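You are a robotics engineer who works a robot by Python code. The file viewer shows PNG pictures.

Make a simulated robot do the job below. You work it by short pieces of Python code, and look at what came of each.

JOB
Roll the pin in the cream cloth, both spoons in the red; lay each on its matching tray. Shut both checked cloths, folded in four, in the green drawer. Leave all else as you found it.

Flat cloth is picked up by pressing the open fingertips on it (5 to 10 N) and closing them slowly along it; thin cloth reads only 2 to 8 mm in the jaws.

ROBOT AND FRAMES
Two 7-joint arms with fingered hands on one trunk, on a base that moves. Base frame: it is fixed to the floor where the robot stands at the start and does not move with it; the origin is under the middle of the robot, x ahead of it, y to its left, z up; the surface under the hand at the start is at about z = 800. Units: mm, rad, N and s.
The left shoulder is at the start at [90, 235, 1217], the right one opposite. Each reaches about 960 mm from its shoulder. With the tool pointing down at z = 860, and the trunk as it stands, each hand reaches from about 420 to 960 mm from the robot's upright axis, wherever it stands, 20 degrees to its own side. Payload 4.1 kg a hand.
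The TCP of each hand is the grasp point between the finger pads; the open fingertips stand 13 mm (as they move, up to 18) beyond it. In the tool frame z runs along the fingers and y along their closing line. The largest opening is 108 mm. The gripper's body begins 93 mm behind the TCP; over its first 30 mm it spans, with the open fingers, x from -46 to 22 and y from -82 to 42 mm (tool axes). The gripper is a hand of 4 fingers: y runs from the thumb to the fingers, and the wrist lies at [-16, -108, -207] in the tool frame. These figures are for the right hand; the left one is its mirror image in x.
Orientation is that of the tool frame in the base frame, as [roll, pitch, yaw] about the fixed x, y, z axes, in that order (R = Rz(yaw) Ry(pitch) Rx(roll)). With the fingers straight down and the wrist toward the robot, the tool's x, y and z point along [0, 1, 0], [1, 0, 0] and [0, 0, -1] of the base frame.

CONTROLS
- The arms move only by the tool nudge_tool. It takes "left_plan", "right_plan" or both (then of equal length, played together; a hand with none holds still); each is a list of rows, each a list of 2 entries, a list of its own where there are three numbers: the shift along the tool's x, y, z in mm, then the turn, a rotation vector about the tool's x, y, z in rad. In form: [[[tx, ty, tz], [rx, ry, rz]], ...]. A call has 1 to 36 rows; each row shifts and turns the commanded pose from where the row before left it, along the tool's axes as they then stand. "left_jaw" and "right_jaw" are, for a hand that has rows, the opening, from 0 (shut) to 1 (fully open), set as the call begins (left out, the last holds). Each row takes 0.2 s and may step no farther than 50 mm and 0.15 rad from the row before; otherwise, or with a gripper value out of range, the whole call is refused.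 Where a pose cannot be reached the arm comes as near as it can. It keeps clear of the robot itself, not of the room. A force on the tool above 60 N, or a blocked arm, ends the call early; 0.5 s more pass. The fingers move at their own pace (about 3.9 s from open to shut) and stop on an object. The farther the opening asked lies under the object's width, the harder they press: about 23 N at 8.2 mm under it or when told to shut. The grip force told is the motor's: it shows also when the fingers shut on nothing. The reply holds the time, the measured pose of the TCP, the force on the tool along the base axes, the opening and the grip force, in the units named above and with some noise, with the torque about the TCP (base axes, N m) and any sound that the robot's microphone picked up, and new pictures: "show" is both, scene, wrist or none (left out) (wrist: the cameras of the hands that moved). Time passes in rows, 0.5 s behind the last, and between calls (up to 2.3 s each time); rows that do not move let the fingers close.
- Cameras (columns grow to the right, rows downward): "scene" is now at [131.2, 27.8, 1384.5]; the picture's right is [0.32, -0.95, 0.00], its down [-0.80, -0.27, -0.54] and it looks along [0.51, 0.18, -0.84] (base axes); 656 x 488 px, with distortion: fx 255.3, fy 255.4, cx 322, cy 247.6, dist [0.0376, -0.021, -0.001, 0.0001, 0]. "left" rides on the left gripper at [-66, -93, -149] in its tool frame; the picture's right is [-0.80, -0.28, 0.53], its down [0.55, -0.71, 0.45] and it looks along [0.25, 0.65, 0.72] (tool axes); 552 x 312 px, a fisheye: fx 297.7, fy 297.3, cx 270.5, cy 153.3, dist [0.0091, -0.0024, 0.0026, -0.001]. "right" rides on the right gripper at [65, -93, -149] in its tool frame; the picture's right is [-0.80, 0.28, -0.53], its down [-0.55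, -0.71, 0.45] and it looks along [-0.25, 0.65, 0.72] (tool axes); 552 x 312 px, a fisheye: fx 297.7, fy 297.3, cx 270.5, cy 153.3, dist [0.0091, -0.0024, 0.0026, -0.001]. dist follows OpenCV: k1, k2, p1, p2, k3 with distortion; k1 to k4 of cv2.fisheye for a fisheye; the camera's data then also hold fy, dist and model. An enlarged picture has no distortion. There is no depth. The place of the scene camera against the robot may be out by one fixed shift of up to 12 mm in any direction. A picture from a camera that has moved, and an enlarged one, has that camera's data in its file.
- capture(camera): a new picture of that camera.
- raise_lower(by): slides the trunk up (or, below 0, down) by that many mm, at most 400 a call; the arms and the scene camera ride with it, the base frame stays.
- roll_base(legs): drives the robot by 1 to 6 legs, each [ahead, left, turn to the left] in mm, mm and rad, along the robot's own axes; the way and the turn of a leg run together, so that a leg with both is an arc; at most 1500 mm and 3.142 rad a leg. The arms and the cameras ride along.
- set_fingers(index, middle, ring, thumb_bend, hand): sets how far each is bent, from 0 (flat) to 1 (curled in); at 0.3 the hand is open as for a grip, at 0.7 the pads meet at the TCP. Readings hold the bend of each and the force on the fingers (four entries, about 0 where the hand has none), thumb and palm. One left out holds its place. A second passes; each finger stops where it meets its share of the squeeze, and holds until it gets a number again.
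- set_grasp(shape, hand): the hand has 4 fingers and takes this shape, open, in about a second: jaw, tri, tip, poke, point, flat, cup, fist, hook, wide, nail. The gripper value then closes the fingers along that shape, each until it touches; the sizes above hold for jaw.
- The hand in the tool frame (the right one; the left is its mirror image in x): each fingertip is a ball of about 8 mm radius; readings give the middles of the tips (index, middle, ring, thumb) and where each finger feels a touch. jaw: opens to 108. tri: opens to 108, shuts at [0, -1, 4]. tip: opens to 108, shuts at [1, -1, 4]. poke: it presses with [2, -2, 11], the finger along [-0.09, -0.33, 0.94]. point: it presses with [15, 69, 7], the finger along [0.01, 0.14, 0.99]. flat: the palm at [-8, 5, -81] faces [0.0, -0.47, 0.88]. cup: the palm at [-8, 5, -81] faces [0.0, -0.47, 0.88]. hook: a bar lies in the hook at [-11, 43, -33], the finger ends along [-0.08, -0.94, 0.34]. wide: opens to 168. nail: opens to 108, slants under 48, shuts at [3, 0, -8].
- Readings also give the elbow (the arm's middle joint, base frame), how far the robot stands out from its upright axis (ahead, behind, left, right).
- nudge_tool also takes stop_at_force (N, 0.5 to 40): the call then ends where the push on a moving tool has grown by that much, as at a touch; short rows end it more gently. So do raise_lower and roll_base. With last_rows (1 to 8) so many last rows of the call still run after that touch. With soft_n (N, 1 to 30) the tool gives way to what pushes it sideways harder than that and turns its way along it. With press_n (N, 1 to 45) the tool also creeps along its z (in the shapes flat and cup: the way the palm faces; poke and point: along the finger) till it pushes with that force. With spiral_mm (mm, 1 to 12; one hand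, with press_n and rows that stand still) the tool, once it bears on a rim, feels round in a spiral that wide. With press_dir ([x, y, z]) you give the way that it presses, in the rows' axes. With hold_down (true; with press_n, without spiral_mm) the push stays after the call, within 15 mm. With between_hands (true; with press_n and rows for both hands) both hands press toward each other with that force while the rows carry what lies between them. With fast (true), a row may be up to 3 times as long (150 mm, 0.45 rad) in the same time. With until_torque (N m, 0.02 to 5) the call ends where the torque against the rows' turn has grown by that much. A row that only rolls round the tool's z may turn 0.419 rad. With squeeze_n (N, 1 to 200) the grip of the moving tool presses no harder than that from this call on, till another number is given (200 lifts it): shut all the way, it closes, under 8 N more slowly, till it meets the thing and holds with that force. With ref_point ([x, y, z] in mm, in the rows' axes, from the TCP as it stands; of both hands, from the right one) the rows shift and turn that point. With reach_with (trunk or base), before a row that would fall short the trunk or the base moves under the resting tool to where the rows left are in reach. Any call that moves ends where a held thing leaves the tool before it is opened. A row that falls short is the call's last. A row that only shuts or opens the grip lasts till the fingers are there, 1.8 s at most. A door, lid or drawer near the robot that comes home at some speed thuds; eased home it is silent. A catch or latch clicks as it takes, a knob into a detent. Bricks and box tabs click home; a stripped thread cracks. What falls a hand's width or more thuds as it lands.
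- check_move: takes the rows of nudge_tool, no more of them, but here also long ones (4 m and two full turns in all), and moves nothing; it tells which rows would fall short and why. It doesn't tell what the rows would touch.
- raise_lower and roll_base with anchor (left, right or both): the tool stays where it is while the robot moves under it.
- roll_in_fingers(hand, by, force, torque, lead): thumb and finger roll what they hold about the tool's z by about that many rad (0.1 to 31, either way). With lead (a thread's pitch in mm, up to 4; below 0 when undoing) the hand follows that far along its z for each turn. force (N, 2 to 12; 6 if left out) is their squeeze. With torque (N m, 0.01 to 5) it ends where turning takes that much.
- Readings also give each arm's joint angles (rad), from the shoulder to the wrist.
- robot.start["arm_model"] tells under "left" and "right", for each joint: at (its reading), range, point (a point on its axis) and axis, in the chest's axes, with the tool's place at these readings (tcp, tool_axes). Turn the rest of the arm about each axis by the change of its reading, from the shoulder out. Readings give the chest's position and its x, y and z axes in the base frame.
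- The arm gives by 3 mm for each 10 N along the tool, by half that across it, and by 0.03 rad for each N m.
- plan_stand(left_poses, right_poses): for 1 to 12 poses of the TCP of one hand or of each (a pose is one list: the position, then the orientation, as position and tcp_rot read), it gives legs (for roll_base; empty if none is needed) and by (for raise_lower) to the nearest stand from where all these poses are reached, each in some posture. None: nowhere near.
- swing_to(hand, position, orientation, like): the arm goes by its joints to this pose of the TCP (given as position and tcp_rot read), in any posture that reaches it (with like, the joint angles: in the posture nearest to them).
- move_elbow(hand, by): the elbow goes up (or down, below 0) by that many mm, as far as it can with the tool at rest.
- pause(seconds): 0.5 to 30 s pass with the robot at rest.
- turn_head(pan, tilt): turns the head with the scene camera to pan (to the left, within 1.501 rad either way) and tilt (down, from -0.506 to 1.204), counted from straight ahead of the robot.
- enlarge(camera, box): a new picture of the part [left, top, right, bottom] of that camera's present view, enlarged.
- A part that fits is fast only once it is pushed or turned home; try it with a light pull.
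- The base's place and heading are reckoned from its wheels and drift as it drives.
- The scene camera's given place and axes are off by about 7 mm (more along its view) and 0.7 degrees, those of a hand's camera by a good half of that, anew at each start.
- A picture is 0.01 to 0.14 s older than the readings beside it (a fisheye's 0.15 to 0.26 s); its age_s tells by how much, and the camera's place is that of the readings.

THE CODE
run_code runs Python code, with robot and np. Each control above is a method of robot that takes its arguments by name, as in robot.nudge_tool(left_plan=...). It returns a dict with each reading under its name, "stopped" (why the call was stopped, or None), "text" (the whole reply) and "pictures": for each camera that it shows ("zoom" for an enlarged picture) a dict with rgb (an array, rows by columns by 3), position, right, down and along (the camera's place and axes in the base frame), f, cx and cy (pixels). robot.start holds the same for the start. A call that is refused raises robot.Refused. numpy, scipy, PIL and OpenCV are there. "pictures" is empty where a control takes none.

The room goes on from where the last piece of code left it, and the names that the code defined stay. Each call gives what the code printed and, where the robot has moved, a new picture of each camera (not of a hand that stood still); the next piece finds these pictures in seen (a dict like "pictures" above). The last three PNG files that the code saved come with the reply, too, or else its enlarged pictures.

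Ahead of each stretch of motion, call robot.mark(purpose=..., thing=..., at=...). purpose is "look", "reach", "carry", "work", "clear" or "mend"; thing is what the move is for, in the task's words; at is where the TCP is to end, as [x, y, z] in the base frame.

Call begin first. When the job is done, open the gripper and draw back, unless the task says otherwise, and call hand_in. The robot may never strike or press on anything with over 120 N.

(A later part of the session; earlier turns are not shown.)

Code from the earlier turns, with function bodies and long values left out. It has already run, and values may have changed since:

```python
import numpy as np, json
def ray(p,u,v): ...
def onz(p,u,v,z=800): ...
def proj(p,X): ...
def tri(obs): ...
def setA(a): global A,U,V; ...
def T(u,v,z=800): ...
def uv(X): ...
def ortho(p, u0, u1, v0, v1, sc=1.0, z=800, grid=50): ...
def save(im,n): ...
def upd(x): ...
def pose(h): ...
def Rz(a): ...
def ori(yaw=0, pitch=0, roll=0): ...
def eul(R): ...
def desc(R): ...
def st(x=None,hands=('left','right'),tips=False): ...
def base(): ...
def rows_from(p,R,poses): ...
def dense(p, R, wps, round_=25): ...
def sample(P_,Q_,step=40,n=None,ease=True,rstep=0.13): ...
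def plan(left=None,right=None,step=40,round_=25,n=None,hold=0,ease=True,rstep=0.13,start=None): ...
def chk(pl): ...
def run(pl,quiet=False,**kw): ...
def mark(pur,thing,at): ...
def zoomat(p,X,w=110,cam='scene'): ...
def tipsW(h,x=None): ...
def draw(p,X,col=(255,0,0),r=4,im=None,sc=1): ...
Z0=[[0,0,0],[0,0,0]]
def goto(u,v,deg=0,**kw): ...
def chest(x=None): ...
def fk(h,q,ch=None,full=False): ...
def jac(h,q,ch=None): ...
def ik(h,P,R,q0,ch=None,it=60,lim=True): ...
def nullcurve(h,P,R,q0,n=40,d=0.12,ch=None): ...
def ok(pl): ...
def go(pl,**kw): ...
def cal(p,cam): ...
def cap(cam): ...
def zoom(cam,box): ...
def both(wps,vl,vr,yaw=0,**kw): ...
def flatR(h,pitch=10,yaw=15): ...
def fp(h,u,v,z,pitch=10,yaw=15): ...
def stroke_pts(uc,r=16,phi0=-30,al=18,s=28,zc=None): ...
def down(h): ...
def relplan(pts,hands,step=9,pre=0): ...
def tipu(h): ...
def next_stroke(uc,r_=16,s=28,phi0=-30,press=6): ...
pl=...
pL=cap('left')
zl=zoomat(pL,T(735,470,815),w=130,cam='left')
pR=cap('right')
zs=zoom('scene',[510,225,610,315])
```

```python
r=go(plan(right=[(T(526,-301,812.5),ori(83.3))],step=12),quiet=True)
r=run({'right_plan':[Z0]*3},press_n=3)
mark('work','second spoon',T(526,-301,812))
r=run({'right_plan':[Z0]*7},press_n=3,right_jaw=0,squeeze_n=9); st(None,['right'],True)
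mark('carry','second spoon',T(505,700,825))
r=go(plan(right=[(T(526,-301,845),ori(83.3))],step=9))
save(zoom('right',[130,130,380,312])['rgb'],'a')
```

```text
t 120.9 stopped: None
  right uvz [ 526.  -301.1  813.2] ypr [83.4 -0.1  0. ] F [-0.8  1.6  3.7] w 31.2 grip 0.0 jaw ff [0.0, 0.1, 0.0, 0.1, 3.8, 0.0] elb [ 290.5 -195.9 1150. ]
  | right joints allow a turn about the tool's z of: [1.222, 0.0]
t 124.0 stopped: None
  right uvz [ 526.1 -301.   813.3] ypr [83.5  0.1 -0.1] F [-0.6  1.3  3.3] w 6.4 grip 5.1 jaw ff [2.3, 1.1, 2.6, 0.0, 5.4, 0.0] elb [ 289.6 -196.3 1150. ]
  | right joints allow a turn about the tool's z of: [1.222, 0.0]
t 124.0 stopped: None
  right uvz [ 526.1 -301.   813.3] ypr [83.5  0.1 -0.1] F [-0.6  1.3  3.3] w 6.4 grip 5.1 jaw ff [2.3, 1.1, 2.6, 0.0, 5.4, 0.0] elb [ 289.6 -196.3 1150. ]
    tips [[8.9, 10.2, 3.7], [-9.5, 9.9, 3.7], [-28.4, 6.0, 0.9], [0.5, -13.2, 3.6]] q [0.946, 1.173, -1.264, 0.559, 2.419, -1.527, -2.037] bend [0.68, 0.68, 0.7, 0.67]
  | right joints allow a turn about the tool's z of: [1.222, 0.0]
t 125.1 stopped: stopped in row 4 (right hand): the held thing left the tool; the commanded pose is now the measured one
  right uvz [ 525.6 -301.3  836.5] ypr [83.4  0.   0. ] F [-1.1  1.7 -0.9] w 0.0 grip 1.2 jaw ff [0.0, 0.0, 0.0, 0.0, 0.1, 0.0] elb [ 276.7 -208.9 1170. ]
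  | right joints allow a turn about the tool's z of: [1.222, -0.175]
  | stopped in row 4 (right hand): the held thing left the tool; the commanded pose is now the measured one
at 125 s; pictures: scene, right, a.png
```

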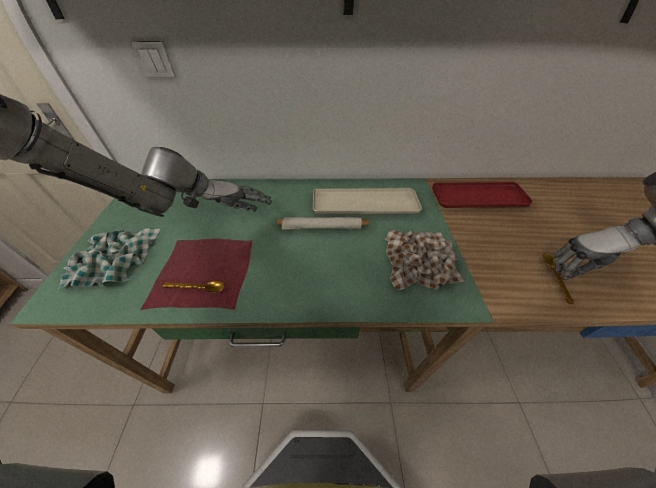

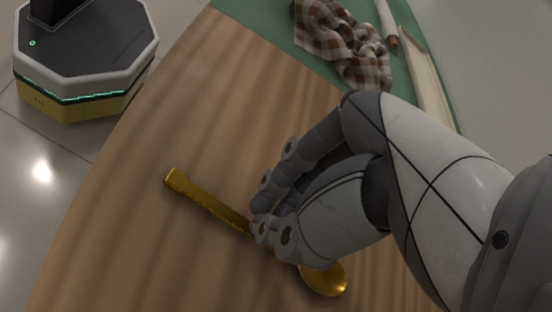

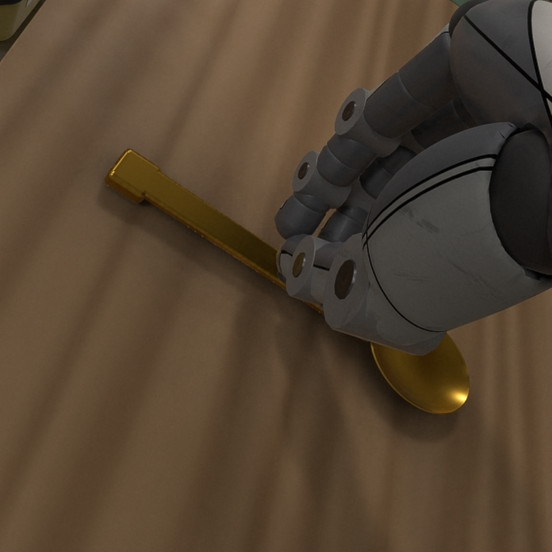

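```python
pR=cap('right'); 
print(uv(onz(pR,169,172,808.5)),uv(onz(pR,324,277,808.5)),uv(onz(pR,240,221,808.5)))
save(ortho(pR,420,650,-400,-200,3.0,z=808),'a')
```

```text
[ 460.7 -286.4  808.5] [ 600.9 -312.8  808.5] [ 519.6 -296.1  808.5]
at 125 s; pictures: a.png
```

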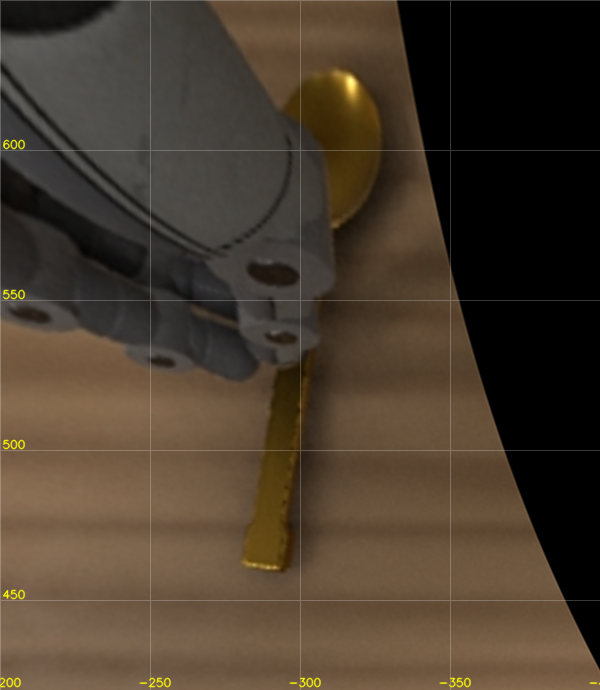

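```python
mark('mend','second spoon',T(548,-301,801))
r=upd(robot.set_grasp(shape='nail',hand='right'))
pl=plan(right=[(T(548,-301,826),ori(81)),(T(548,-301,812),ori(81))],n=13,round_=6)
r=go(pl,right_jaw=0.24,squeeze_n=200); st(None,['right'],True)
r=go(plan(right=[(T(548,-301,802),ori(81))],step=6),quiet=True)
r=run({'right_plan':[Z0]*4},press_n=3)
r=run({'right_plan':[Z0]*7},press_n=3,right_jaw=0,squeeze_n=12); st(None,['right'],True)
save(zoom('right',[130,130,380,312])['rgb'],'a')
```

```text
CHECK: right hand would fall short: row 13 (row 13: the arm is stretched; short by 3.0 mm and 0.0 rad; the last pose is in reach with the trunk moved by -50.0 mm; with reach_with the robot looks for a place from which the rows are in reach)
Traceback (most recent call last):
  File "code49", line 5, in <module>
    r=go(pl,right_jaw=0.24,squeeze_n=200); st(None,['right'],True)
  File "code30", line 7, in go
    if not ok(pl): raise RuntimeError('not in reach')
                   ^^^^^^^^^^^^^^^^^^^^^^^^^^^^^^^^^^
RuntimeError: not in reach
at 126 s; pictures: scene, right
```

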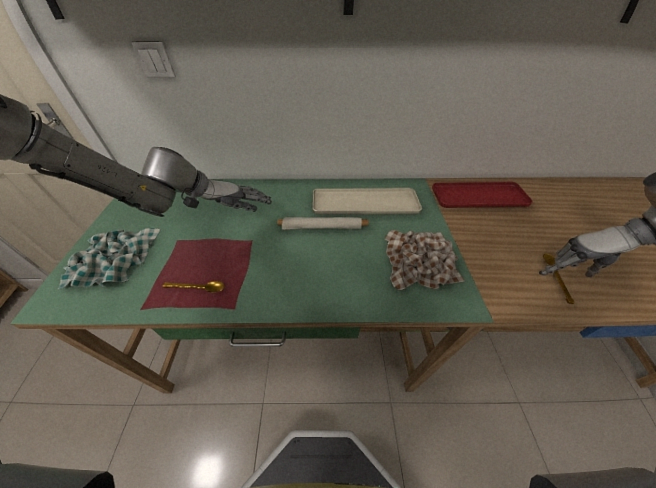

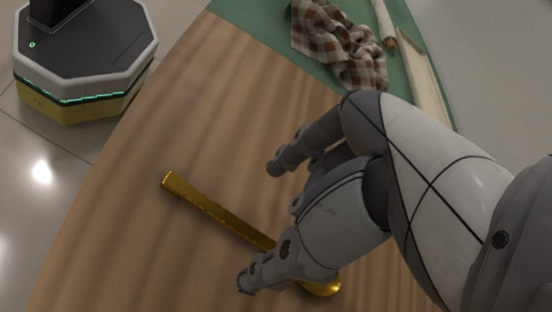

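```python
r=goto(-15,300,anchor='right')
pR=cap('right'); print(uv(onz(pR,169,172,808.5)))
pl=plan(right=[(T(548,-301,826),ori(81)),(T(548,-301,814),ori(81))],n=13,round_=6)
r=go(pl,right_jaw=0.24,squeeze_n=200); st(None,['right'],True)
pR=cap('right'); save(ortho(pR,420,650,-400,-200,3.0,z=808),'a')
```

```text
base (array([-15.1, 294.7,  -0.3]), 1203.3, [810.0, 290.0, 500.0, 770.0]) None
[ 461.1 -284.4  808.5]
t 132.2 stopped: None
  right uvz [ 548.2 -300.6  814.3] ypr [81.4  0.2  0.2] F [-1.   0.7  0.9] w 27.2 grip 0.2 nail ff [0.1, 0.0, 0.0, 0.0, 0.0, 0.0] elb [ 270.1 -266.  1170. ]
  | right joints allow a turn about the tool's z of: [1.047, -0.698]
t 132.2 stopped: None
  right uvz [ 548.2 -300.6  814.3] ypr [81.4  0.2  0.2] F [-1.   0.7  0.9] w 27.2 grip 0.2 nail ff [0.1, 0.0, 0.0, 0.0, 0.0, 0.0] elb [ 270.1 -266.  1170. ]
    tips [[0.6, 21.4, -7.7], [-10.1, -4.0, -51.0], [-26.3, -6.8, -60.0], [-0.1, -20.4, -8.3]] q [0.927, 1.271, -1.255, 0.902, 2.421, -1.333, -1.836] bend [0.69, 0.93, 0.95, 0.3]
  | right joints allow a turn about the tool's z of: [1.047, -0.698]
at 132 s; pictures: scene, right, left, a.png
```

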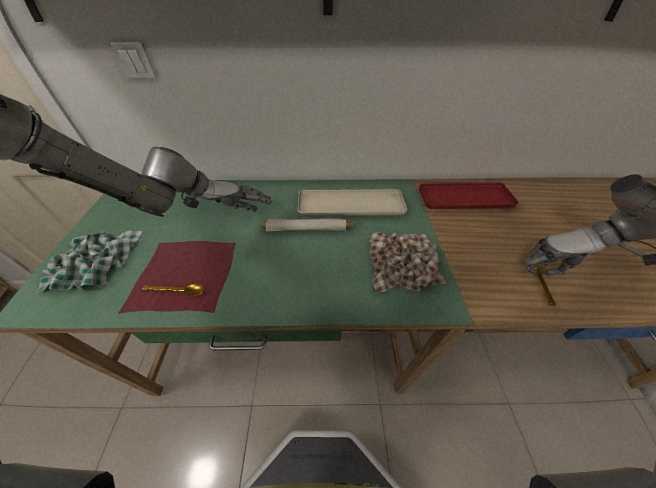

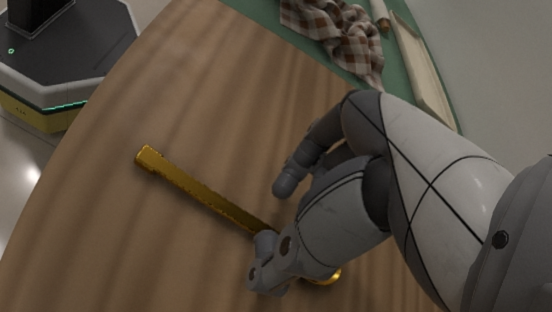

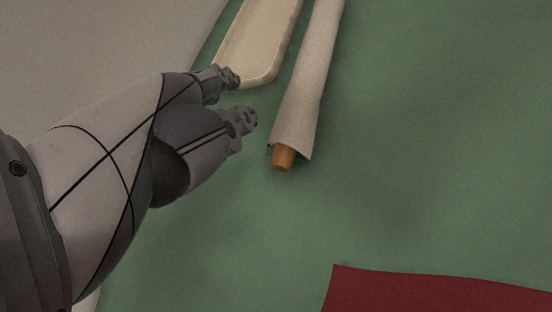

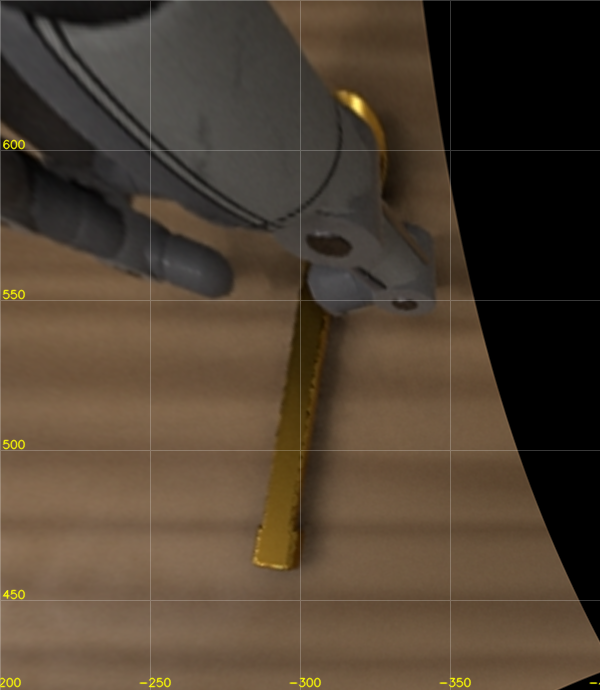

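```python
r=go(plan(right=[(T(548,-303,801),ori(81))],step=7),quiet=True)
r=run({'right_plan':[Z0]*3},press_n=3)
r=run({'right_plan':[Z0]*7},press_n=3,right_jaw=0,squeeze_n=10); st(None,['right'],True)
mark('carry','second spoon',T(505,700,825))
r=go(plan(right=[(T(548,-303,825),ori(81))],step=8,ease=False))
save(zoom('right',[110,100,380,312])['rgb'],'a'); save(zoom('scene',[490,225,590,315])['rgb'],'b')
```

```text
t 133.9 stopped: None
  right uvz [ 548.  -302.7  800.7] ypr [80.9 -0.  -0.2] F [-0.4  1.6  3.1] w 26.4 grip 0.0 nail ff [3.9, 0.0, 0.1, 0.1, 0.0, 0.0] elb [ 272.9 -262.5 1160. ]
  | right joints allow a turn about the tool's z of: [1.047, -0.524]
t 136.5 stopped: None
  right uvz [ 548.  -302.9  800. ] ypr [80.8 -0.1 -0.3] F [1.4 1.5 3.8] w 7.2 grip 9.4 nail ff [12.3, 0.1, 0.0, 0.0, 9.8, 0.1] elb [ 272.  -262.9 1160. ]
  | right joints allow a turn about the tool's z of: [1.047, -0.524]
t 136.5 stopped: None
  right uvz [ 548.  -302.9  800. ] ypr [80.8 -0.1 -0.3] F [1.4 1.5 3.8] w 7.2 grip 9.4 nail ff [12.3, 0.1, 0.0, 0.0, 9.8, 0.1] elb [ 272.  -262.9 1160. ]
    tips [[2.3, 10.7, -7.3], [-8.5, -2.7, -63.0], [-26.2, -5.3, -70.9], [1.8, -10.6, -8.2]] q [0.904, 1.248, -1.243, 0.871, 2.412, -1.318, -1.855] bend [0.73, 1.0, 1.0, 0.29]
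  | right joints allow a turn about the tool's z of: [1.047, -0.524]
t 137.8 stopped: None
  right uvz [ 547.  -303.3  822.9] ypr [80.8 -0.2  0.3] F [-1.1  2.3 -0.2] w 3.1 grip 11.0 nail ff [9.0, 0.1, 0.1, 0.0, 8.1, 0.0] elb [ 265.1 -269.4 1175. ]
  | right joints allow a turn about the tool's z of: [1.047, -0.698]
at 138 s; pictures: scene, right, a.png, b.png
```

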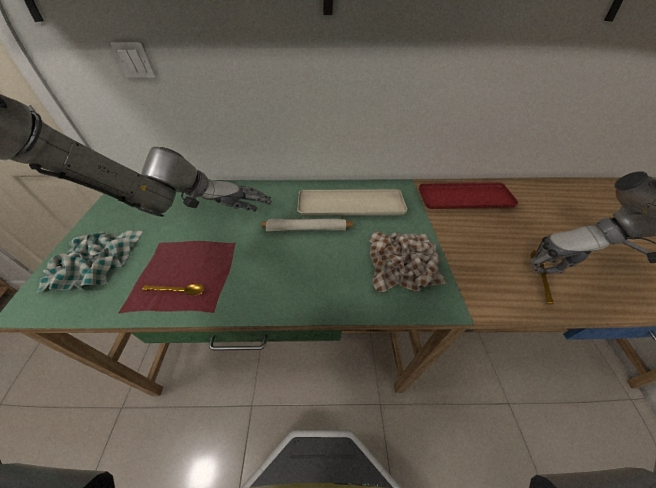

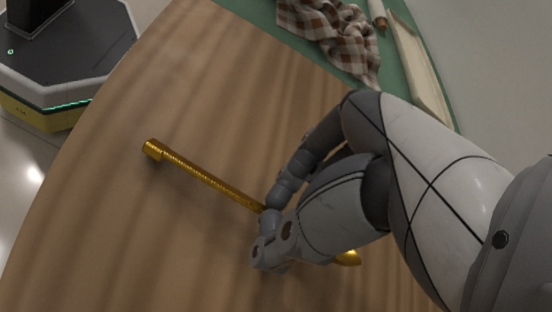

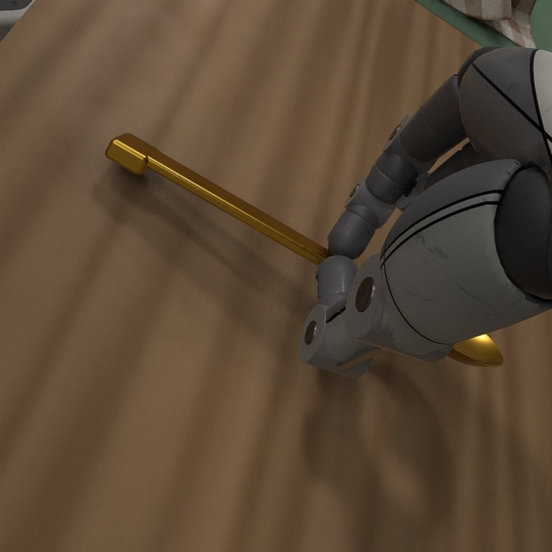

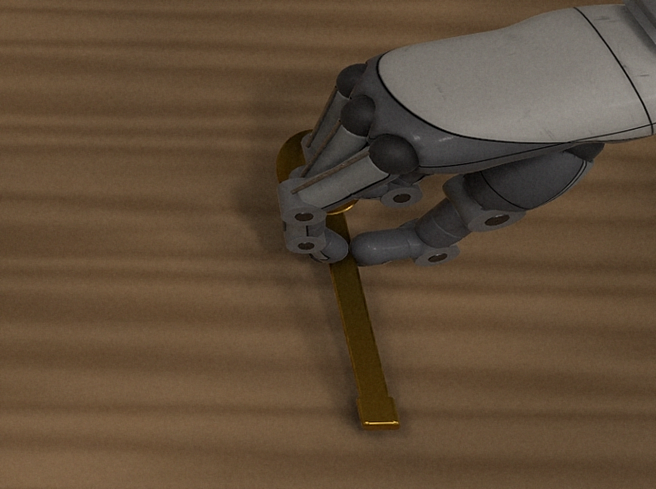

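```python
za=zoom('right',[235,170,315,250]); zb_=zoom('scene',[520,245,570,285]); zc_=zoom('right',[120,120,200,200])
save(np.hstack([za['rgb'],zc_['rgb']]),'a'); save(zb_['rgb'],'b')
zs=zoom('scene',[490,225,590,315]); zr=zoom('right',[110,100,380,312])
print(uv(tri([(zs,381,424),(zr,119,141)])[0]),tri([(zs,381,424),(zr,119,141)])[1])
print(uv(tri([(zs,303,131),(zr,502,360)])[0]),tri([(zs,303,131),(zr,502,360)])[1])
r=upd(robot.pause(seconds=0.5)); st(r,['right'],True)
```

```text
[ 459.8 -280.2  807. ] [2.9, 2.9]
[ 617.7 -314.9  833.9] [2.7, 2.7]
t 138.3 stopped: None
  right uvz [ 547.7 -303.3  822.9] ypr [80.8 -0.2  0.3] F [-1.1  2.4 -0.6] w 3.1 grip 10.0 nail ff [9.2, 0.0, 0.1, 0.0, 8.3, 0.0] elb [ 266. -269. 1175.]
    tips [[3.3, 10.3, -6.8], [-8.8, -3.5, -62.8], [-26.2, -5.3, -70.9], [2.2, -8.7, -10.3]] q [0.925, 1.29, -1.237, 0.927, 2.403, -1.333, -1.808] bend [0.73, 1.0, 1.0, 0.3]
at 138 s; pictures: scene, a.png, b.png
```

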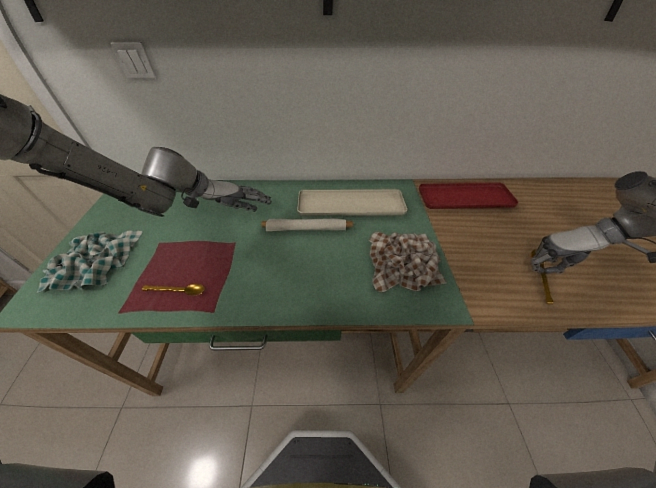

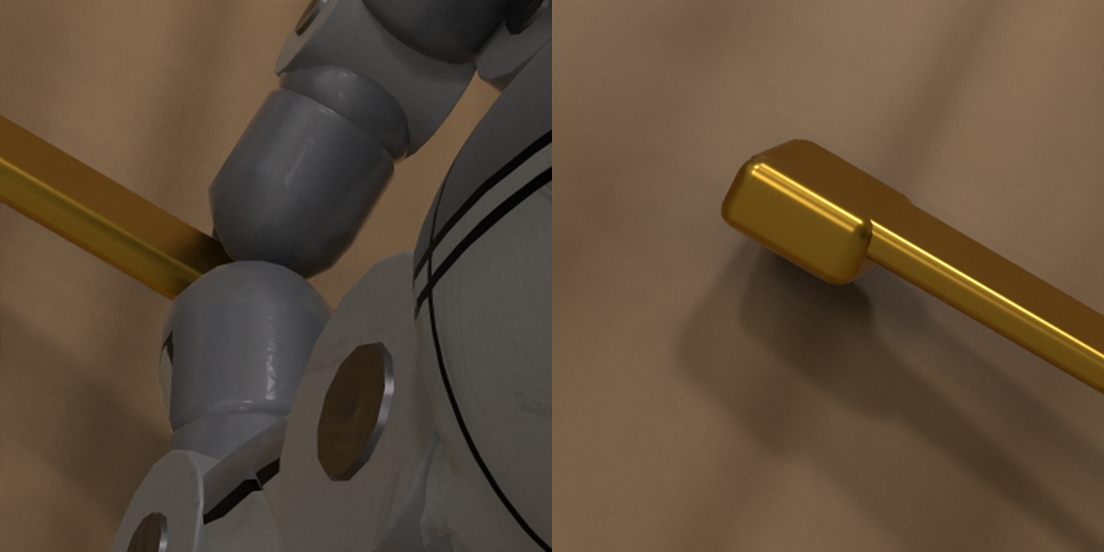

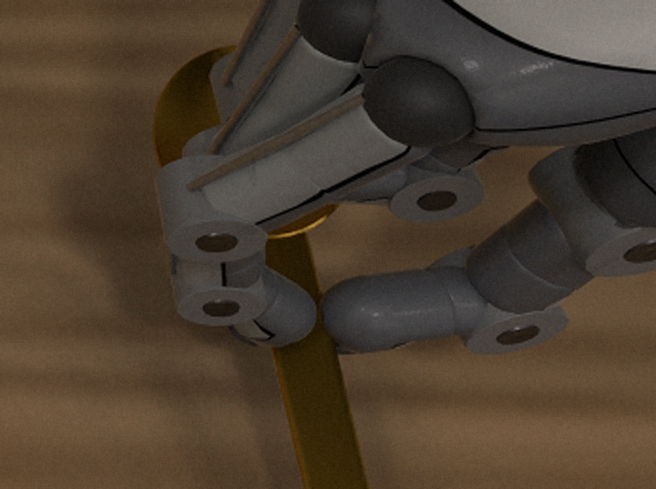

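```python
mark('mend','second spoon',T(466,-284,801))
r=go(plan(right=[(T(548,-303,806),ori(81))],step=7),quiet=True)
r=run({'right_plan':[Z0]*4},right_jaw=0.26,squeeze_n=200,quiet=True)
r=go(plan(right=[(T(548,-303,824),ori(81)),(T(475,-287,828),ori(80))],step=22,round_=14))
pR=cap('right'); zs=zoom('scene',[500,235,600,325])
save(np.hstack([ortho(pR,420,650,-400,-200,3.0,z=809),ortho(zs,420,650,-400,-200,3.0,z=809)]),'a')
```

```text
t 143.5 stopped: None
  right uvz [ 474.4 -287.3  827.6] ypr [80.2  0.   0. ] F [ 0.   1.1 -0.1] w 28.2 grip 0.1 nail ff [0.1, 0.0, 0.1, 0.1, 0.1, 0.1] elb [ 192.9 -304.  1218. ]
  | right joints allow a turn about the tool's z of: [0.873, -1.92]
at 144 s; pictures: scene, right, a.png
```

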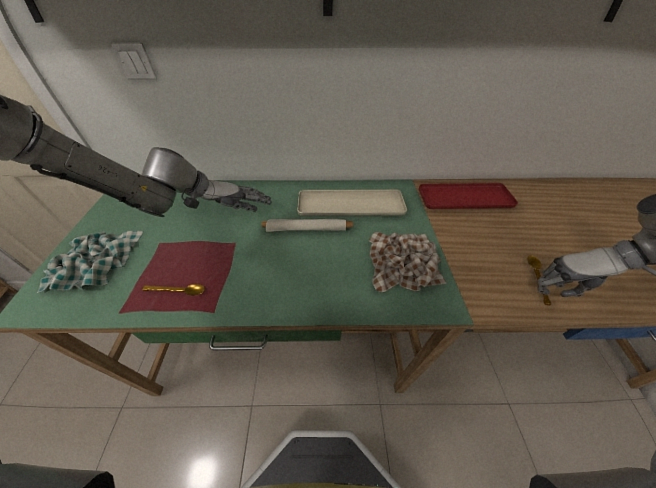

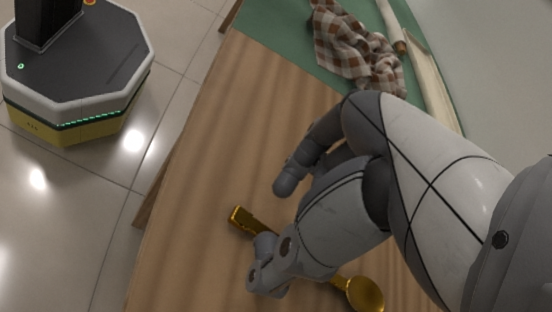

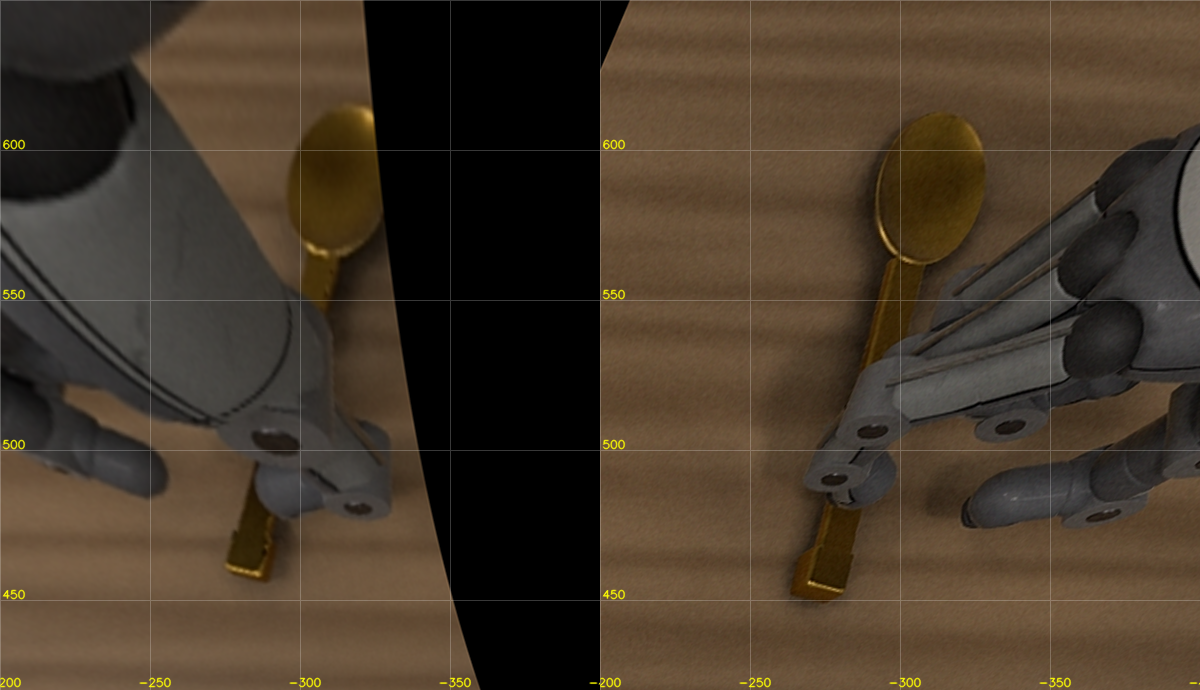

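```python
r=go(plan(right=[(T(469,-283,818),ori(76.5)),(T(469,-283,801),ori(76.5))],step=9,round_=6),quiet=True)
r=run({'right_plan':[Z0]*3},press_n=3)
r=run({'right_plan':[Z0]*7},press_n=3,right_jaw=0,squeeze_n=12); st(None,['right'],True)
mark('carry','second spoon',T(505,770,815))
r=go(plan(right=[(T(470,-283,820),ori(76.5))],step=8,ease=False))
save(zoom('right',[210,160,330,280])['rgb'],'a'); save(zoom('scene',[510,250,590,315])['rgb'],'b')
```

```text
t 145.7 stopped: None
  right uvz [ 469.6 -282.8  800.6] ypr [76.6  0.3 -0.2] F [-0.4  0.9  3.9] w 28.5 grip 0.1 nail ff [2.1, 0.0, 0.0, 0.0, 0.1, 0.0] elb [ 189.8 -304.4 1207. ]
  | right joints allow a turn about the tool's z of: [0.873, -2.094]
t 149.0 stopped: None
  right uvz [ 469.3 -283.5  800.5] ypr [76.6  0.2 -0.2] F [-1.8  1.3  2.8] w 10.5 grip 11.9 nail ff [10.1, 0.0, 0.1, 0.1, 10.0, 0.0] elb [ 189.8 -304.4 1207. ]
  | right joints allow a turn about the tool's z of: [0.873, -1.92]
t 149.0 stopped: None
  right uvz [ 469.3 -283.5  800.5] ypr [76.6  0.2 -0.2] F [-1.8  1.3  2.8] w 10.5 grip 11.9 nail ff [10.1, 0.0, 0.1, 0.1, 10.0, 0.0] elb [ 189.8 -304.4 1207. ]
    tips [[3.6, 12.3, -7.2], [-8.7, -3.4, -62.7], [-26.8, -4.8, -71.5], [1.0, -12.0, -9.1]] q [0.766, 1.508, -1.262, 1.344, 2.492, -1.045, -1.761] bend [0.72, 1.0, 1.0, 0.3]
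  | right joints allow a turn about the tool's z of: [0.873, -1.92]
t 150.1 stopped: None
  right uvz [ 469.7 -282.5  819.5] ypr [76.7  0.1  0.4] F [-0.3  1.1  0.2] w 9.5 grip 11.9 nail ff [8.6, 0.0, 0.0, 0.0, 10.0, 0.1] elb [ 185.3 -306.5 1218. ]
  | right joints allow a turn about the tool's z of: [0.873, -2.094]
at 150 s; pictures: scene, right, a.png, b.png
```

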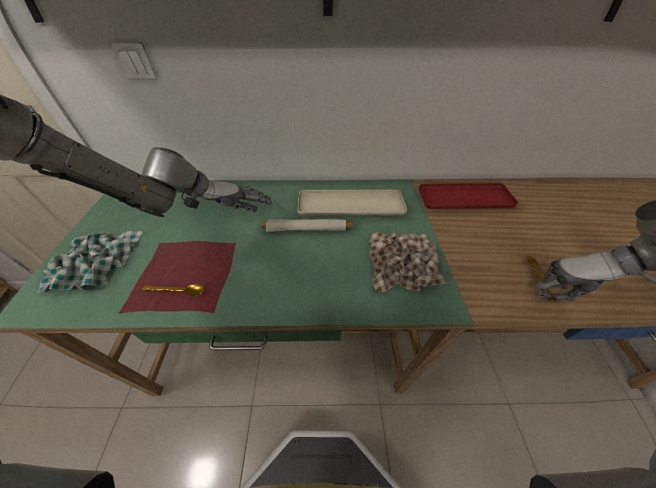

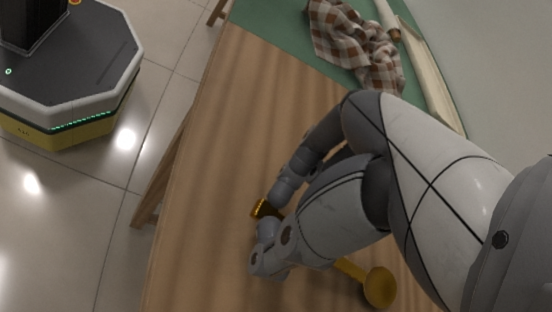

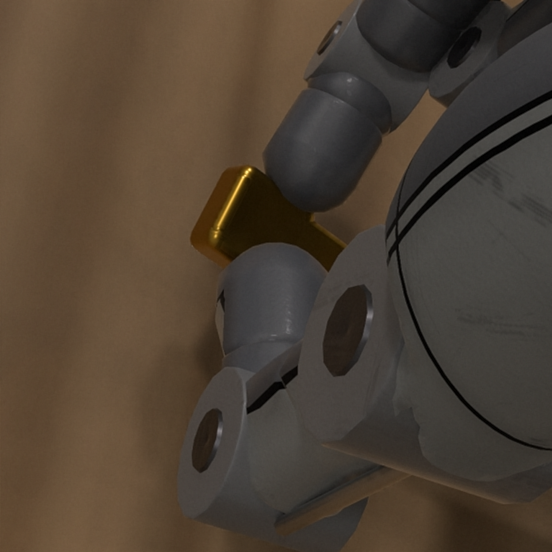

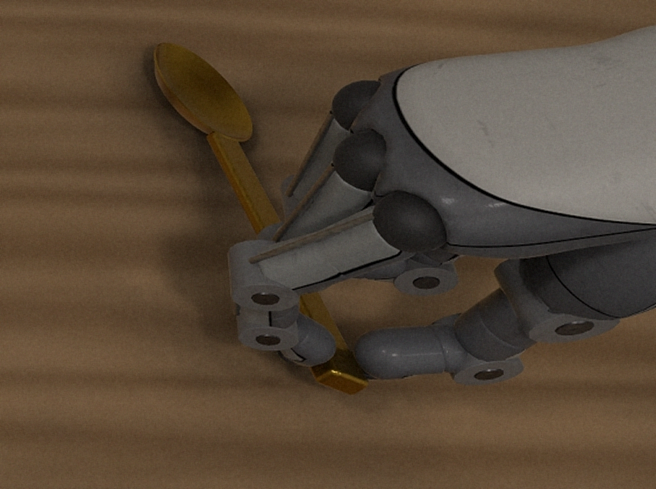

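```python
d=np.array([np.cos(np.radians(-13.5)),np.sin(np.radians(-13.5))]); tip=np.array([624,-320.])
wp=[(T(*(tip-158*np.cos(t)*d),794+160*np.sin(t)),ori(76.5)) for t in np.radians([22,36,50,63])]+[(T(*(tip-60*d),975),ori(76.5))]
r=go(plan(right=wp,step=18),right_jaw=0,squeeze_n=16)
save(zoom('right',[180,140,400,312])['rgb'],'a'); save(zoom('scene',[470,170,640,300])['rgb'],'b')
```

```text
t 152.7 stopped: stopped in row 12 (right hand): the held thing left the tool; the commanded pose is now the measured one
  right uvz [ 564.  -305.6  969.1] ypr [76.2 -0.1 -0.1] F [ 0.2  1.7 -1.3] w 0.0 grip 16.1 nail ff [0.0, 0.0, 0.0, 0.1, 0.1, 0.0] elb [ 237.8 -284.3 1244. ]
  | right joints allow a turn about the tool's z of: [1.047, -1.571]
  | stopped in row 12 (right hand): the held thing left the tool; the commanded pose is now the measured one
at 153 s; pictures: scene, right, a.png, b.png
```

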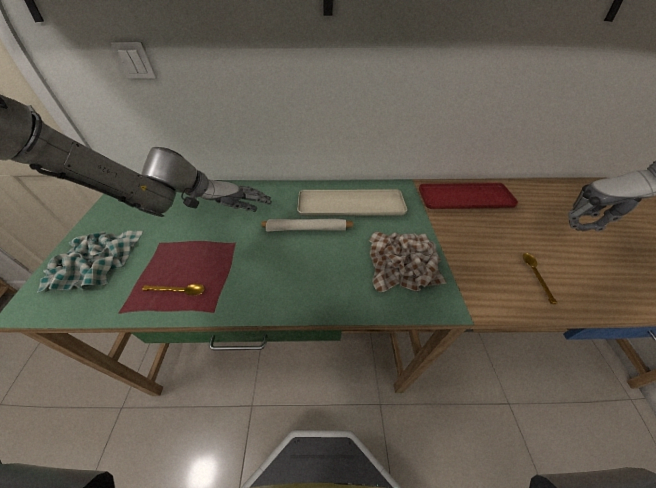

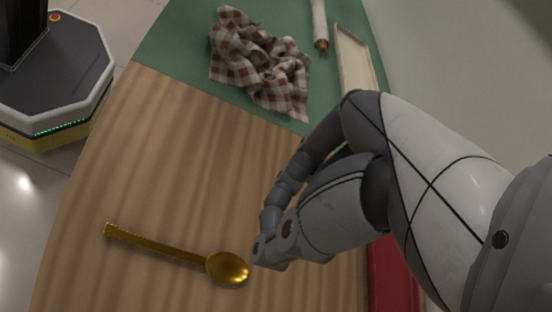

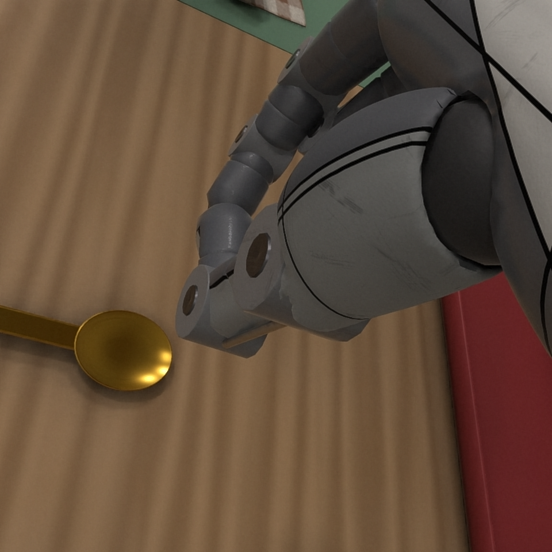

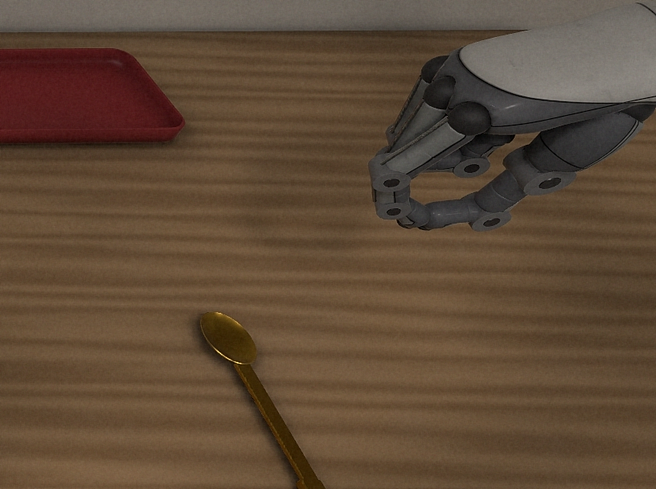

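```python
pR=cap('right'); zs=zoom('scene',[500,235,600,325])
save(np.hstack([ortho(pR,420,650,-400,-200,3.0,z=808.5),ortho(zs,420,650,-400,-200,3.0,z=808.5)]),'a')
save(np.hstack([zoom('right',[90,195,190,270])['rgb'],zoom('right',[170,220,270,295])['rgb']]),'b')
```

```text
at 153 s; pictures: a.png, b.png
```

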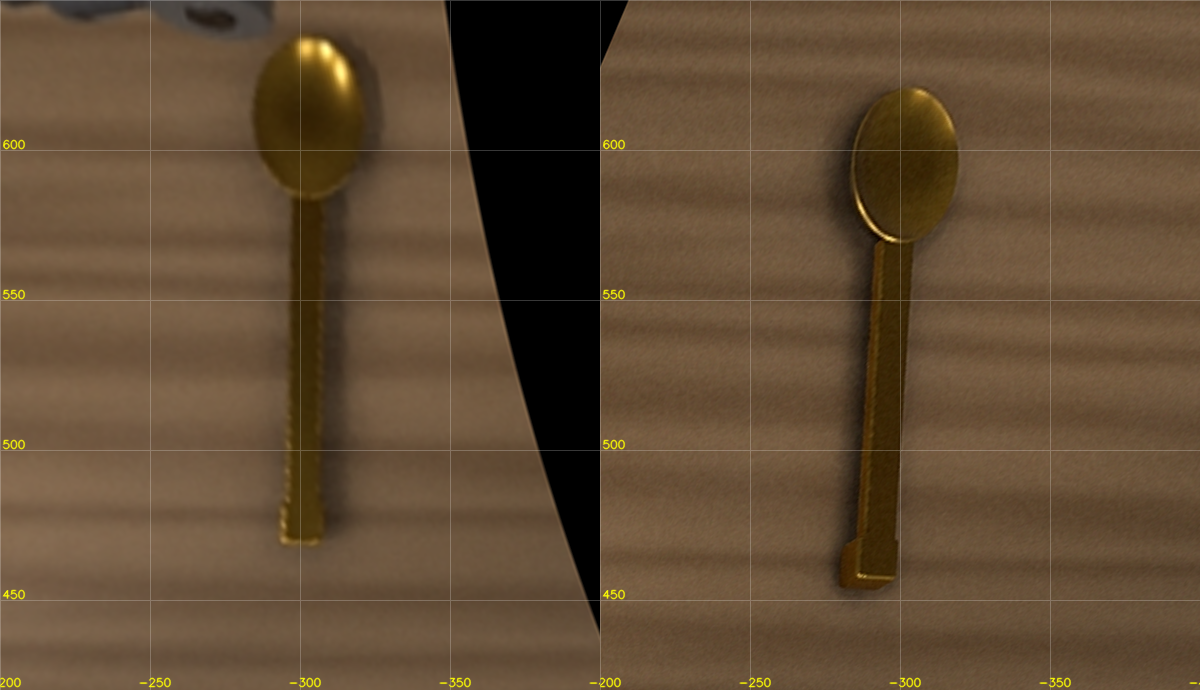

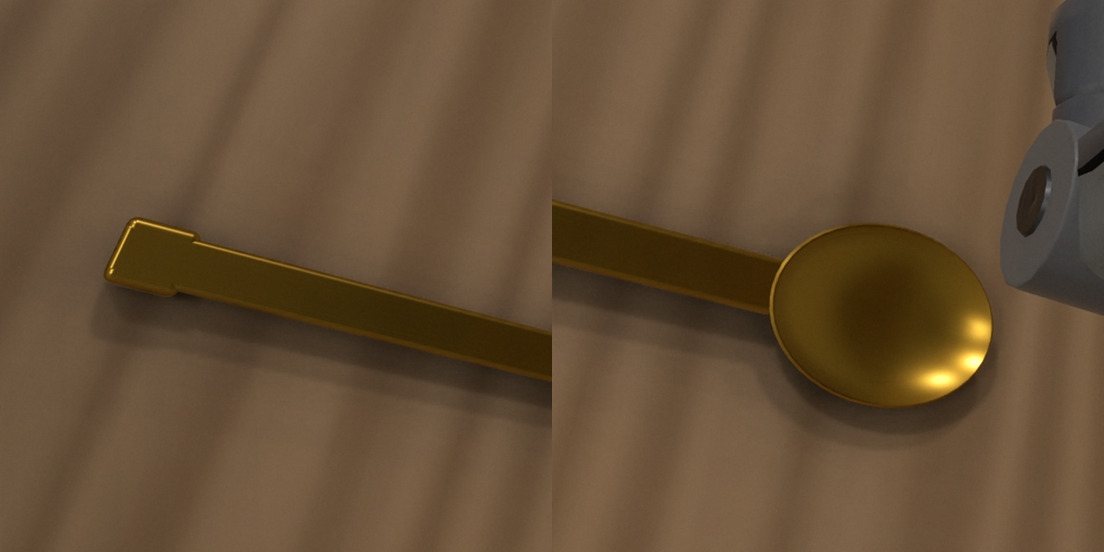

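```python
mark('mend','second spoon',T(530,-299,801))
r=go(plan(right=[(T(530,-299,850),ori(87)),(T(530,-299,816),ori(87))],step=30),right_jaw=0.22,squeeze_n=200); st(None,['right'],True)
pR=cap('right'); save(ortho(pR,420,650,-400,-200,3.0,z=808.5),'a')
```

```text
t 154.6 stopped: None
  right uvz [ 530.1 -298.9  816. ] ypr [87.   0.   0.1] F [-0.8  2.2  1.2] w 23.7 grip 0.0 nail ff [0.0, 0.0, 0.1, 0.0, 0.0, 0.1] elb [ 256.  -273.6 1169. ]
  | right joints allow a turn about the tool's z of: [1.047, -1.571]
t 154.6 stopped: None
  right uvz [ 530.1 -298.9  816. ] ypr [87.   0.   0.1] F [-0.8  2.2  1.2] w 23.7 grip 0.0 nail ff [0.0, 0.0, 0.1, 0.0, 0.0, 0.1] elb [ 256.  -273.6 1169. ]
    tips [[2.7, 19.7, -7.4], [-8.7, -3.2, -51.4], [-27.5, -8.3, -60.1], [-0.1, -21.3, -9.5]] q [0.864, 1.295, -1.162, 0.976, 2.349, -1.372, -1.873] bend [0.7, 0.93, 0.95, 0.29]
  | right joints allow a turn about the tool's z of: [1.047, -1.571]
at 155 s; pictures: scene, right, a.png
```

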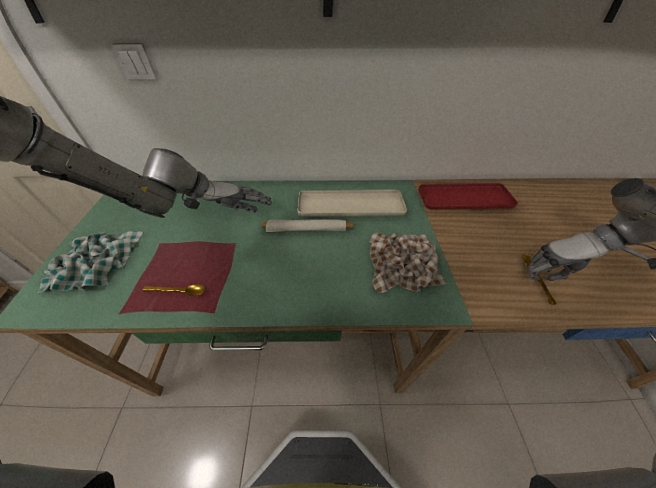

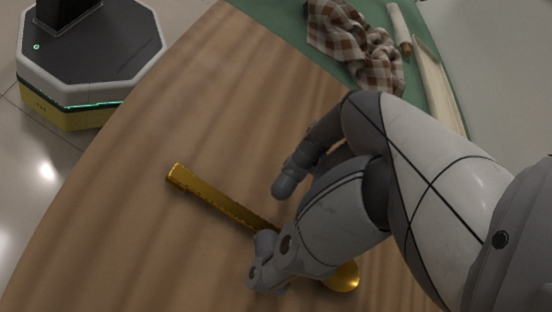

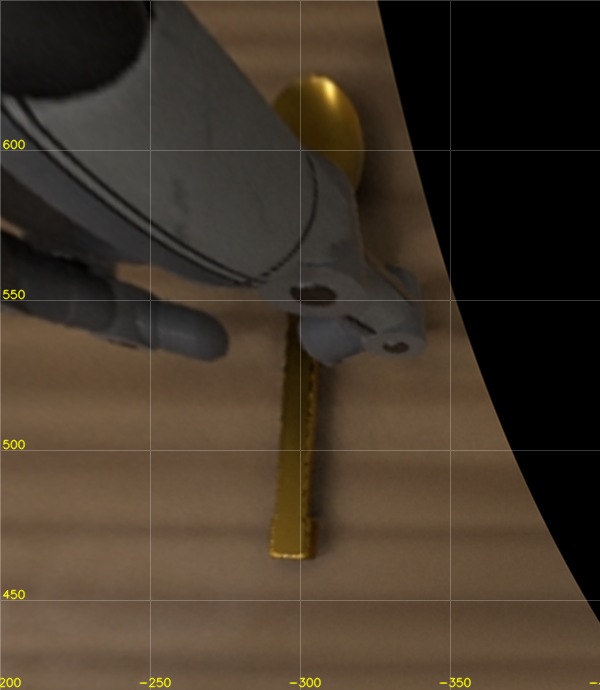

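```python
r=go(plan(right=[(T(532,-299.5,801),ori(87.5,2))],step=7),quiet=True)
r=run({'right_plan':[Z0]*4},press_n=3)
r=run({'right_plan':[Z0]*8},press_n=3,right_jaw=0,squeeze_n=5); st(None,['right'],True)
r=go(plan(right=[(T(532,-299.5,822),ori(87.5,2))],step=7,ease=False,hold=2)); st(None,['right'],True)
zr=zoom('right',[110,100,380,312]); zs=zoom('scene',[490,225,590,315])
save(np.hstack([zr['rgb'],zoom('right',[235,170,315,250])['rgb']]),'a'); save(zs['rgb'],'b')
```

```text
t 156.6 stopped: None
  right uvz [ 531.9 -300.1  800.6] ypr [87.5  1.7 -0.2] F [1.2 1.  3.5] w 24.1 grip 0.1 nail ff [0.9, 0.1, 0.1, 0.0, 2.3, 0.0] elb [ 266.1 -264.5 1152. ]
  | right joints allow a turn about the tool's z of: [1.222, -1.396]
t 159.3 stopped: None
  right uvz [ 532.1 -300.   800.3] ypr [87.4  1.8 -0.2] F [-0.6  2.   2. ] w 7.4 grip 5.1 nail ff [5.7, 0.0, 0.0, 0.0, 3.9, 0.0] elb [ 266.1 -264.5 1151. ]
  | right joints allow a turn about the tool's z of: [1.222, -1.396]
t 159.3 stopped: None
  right uvz [ 532.1 -300.   800.3] ypr [87.4  1.8 -0.2] F [-0.6  2.   2. ] w 7.4 grip 5.1 nail ff [5.7, 0.0, 0.0, 0.0, 3.9, 0.0] elb [ 266.1 -264.5 1151. ]
    tips [[3.2, 10.7, -8.3], [-9.0, -2.7, -60.8], [-26.4, -6.1, -68.9], [1.4, -11.9, -9.6]] q [0.846, 1.237, -1.133, 0.867, 2.349, -1.419, -1.934] bend [0.73, 1.0, 1.0, 0.29]
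  | right joints allow a turn about the tool's z of: [1.222, -1.396]
t 160.7 stopped: stopped in row 6 (right hand): the held thing left the tool; the commanded pose is now the measured one
  right uvz [ 532.1 -300.1  820.6] ypr [87.4  2.2 -0.1] F [ 0.   2.1 -0.5] w 1.0 grip 1.4 nail ff [0.0, 0.0, 0.0, 0.0, 0.0, 0.0] elb [ 259.7 -269.7 1163. ]
  | right joints allow a turn about the tool's z of: [1.222, -1.396]
  | stopped in row 6 (right hand): the held thing left the tool; the commanded pose is now the measured one
t 160.7 stopped: stopped in row 6 (right hand): the held thing left the tool; the commanded pose is now the measured one
  right uvz [ 532.1 -300.1  820.6] ypr [87.4  2.2 -0.1] F [ 0.   2.1 -0.5] w 1.0 grip 1.4 nail ff [0.0, 0.0, 0.0, 0.0, 0.0, 0.0] elb [ 259.7 -269.7 1163. ]
    tips [[3.1, 8.4, -8.5], [-8.6, -4.9, -56.8], [-27.3, -8.0, -64.6], [2.5, -7.9, -9.1]] q [0.855, 1.272, -1.119, 0.911, 2.354, -1.435, -1.902] bend [0.73, 0.96, 0.98, 0.31]
  | right joints allow a turn about the tool's z of: [1.222, -1.396]
  | stopped in row 6 (right hand): the held thing left the tool; the commanded pose is now the measured one
at 161 s; pictures: scene, right, a.png, b.png
```

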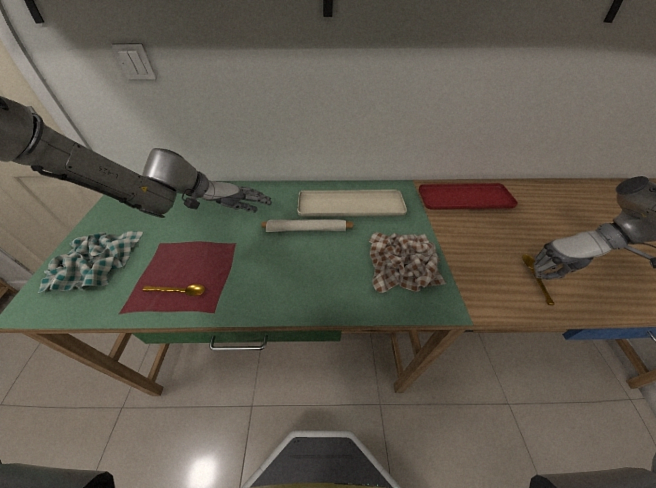

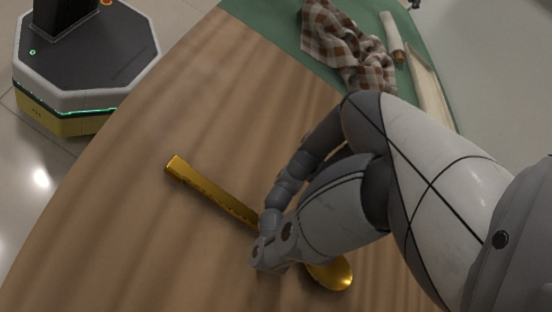

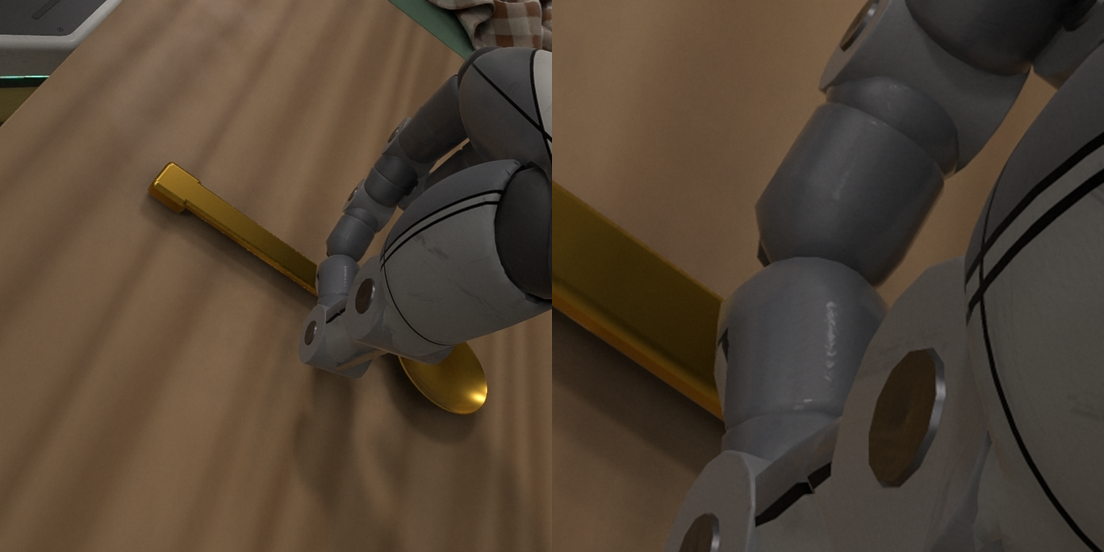

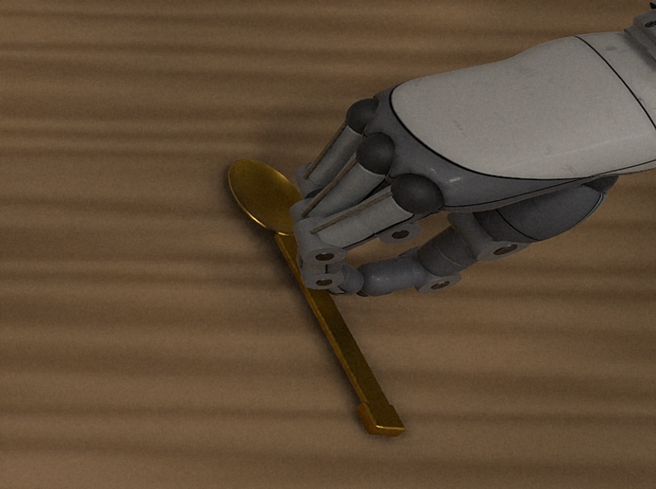

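```python
pR=cap('right'); zs=zoom('scene',[490,235,590,325])
save(np.hstack([ortho(pR,420,650,-400,-200,3.0,z=807.5),ortho(zs,420,650,-400,-200,3.0,z=807.5)]),'a')
```

```text
at 161 s; pictures: a.png
```

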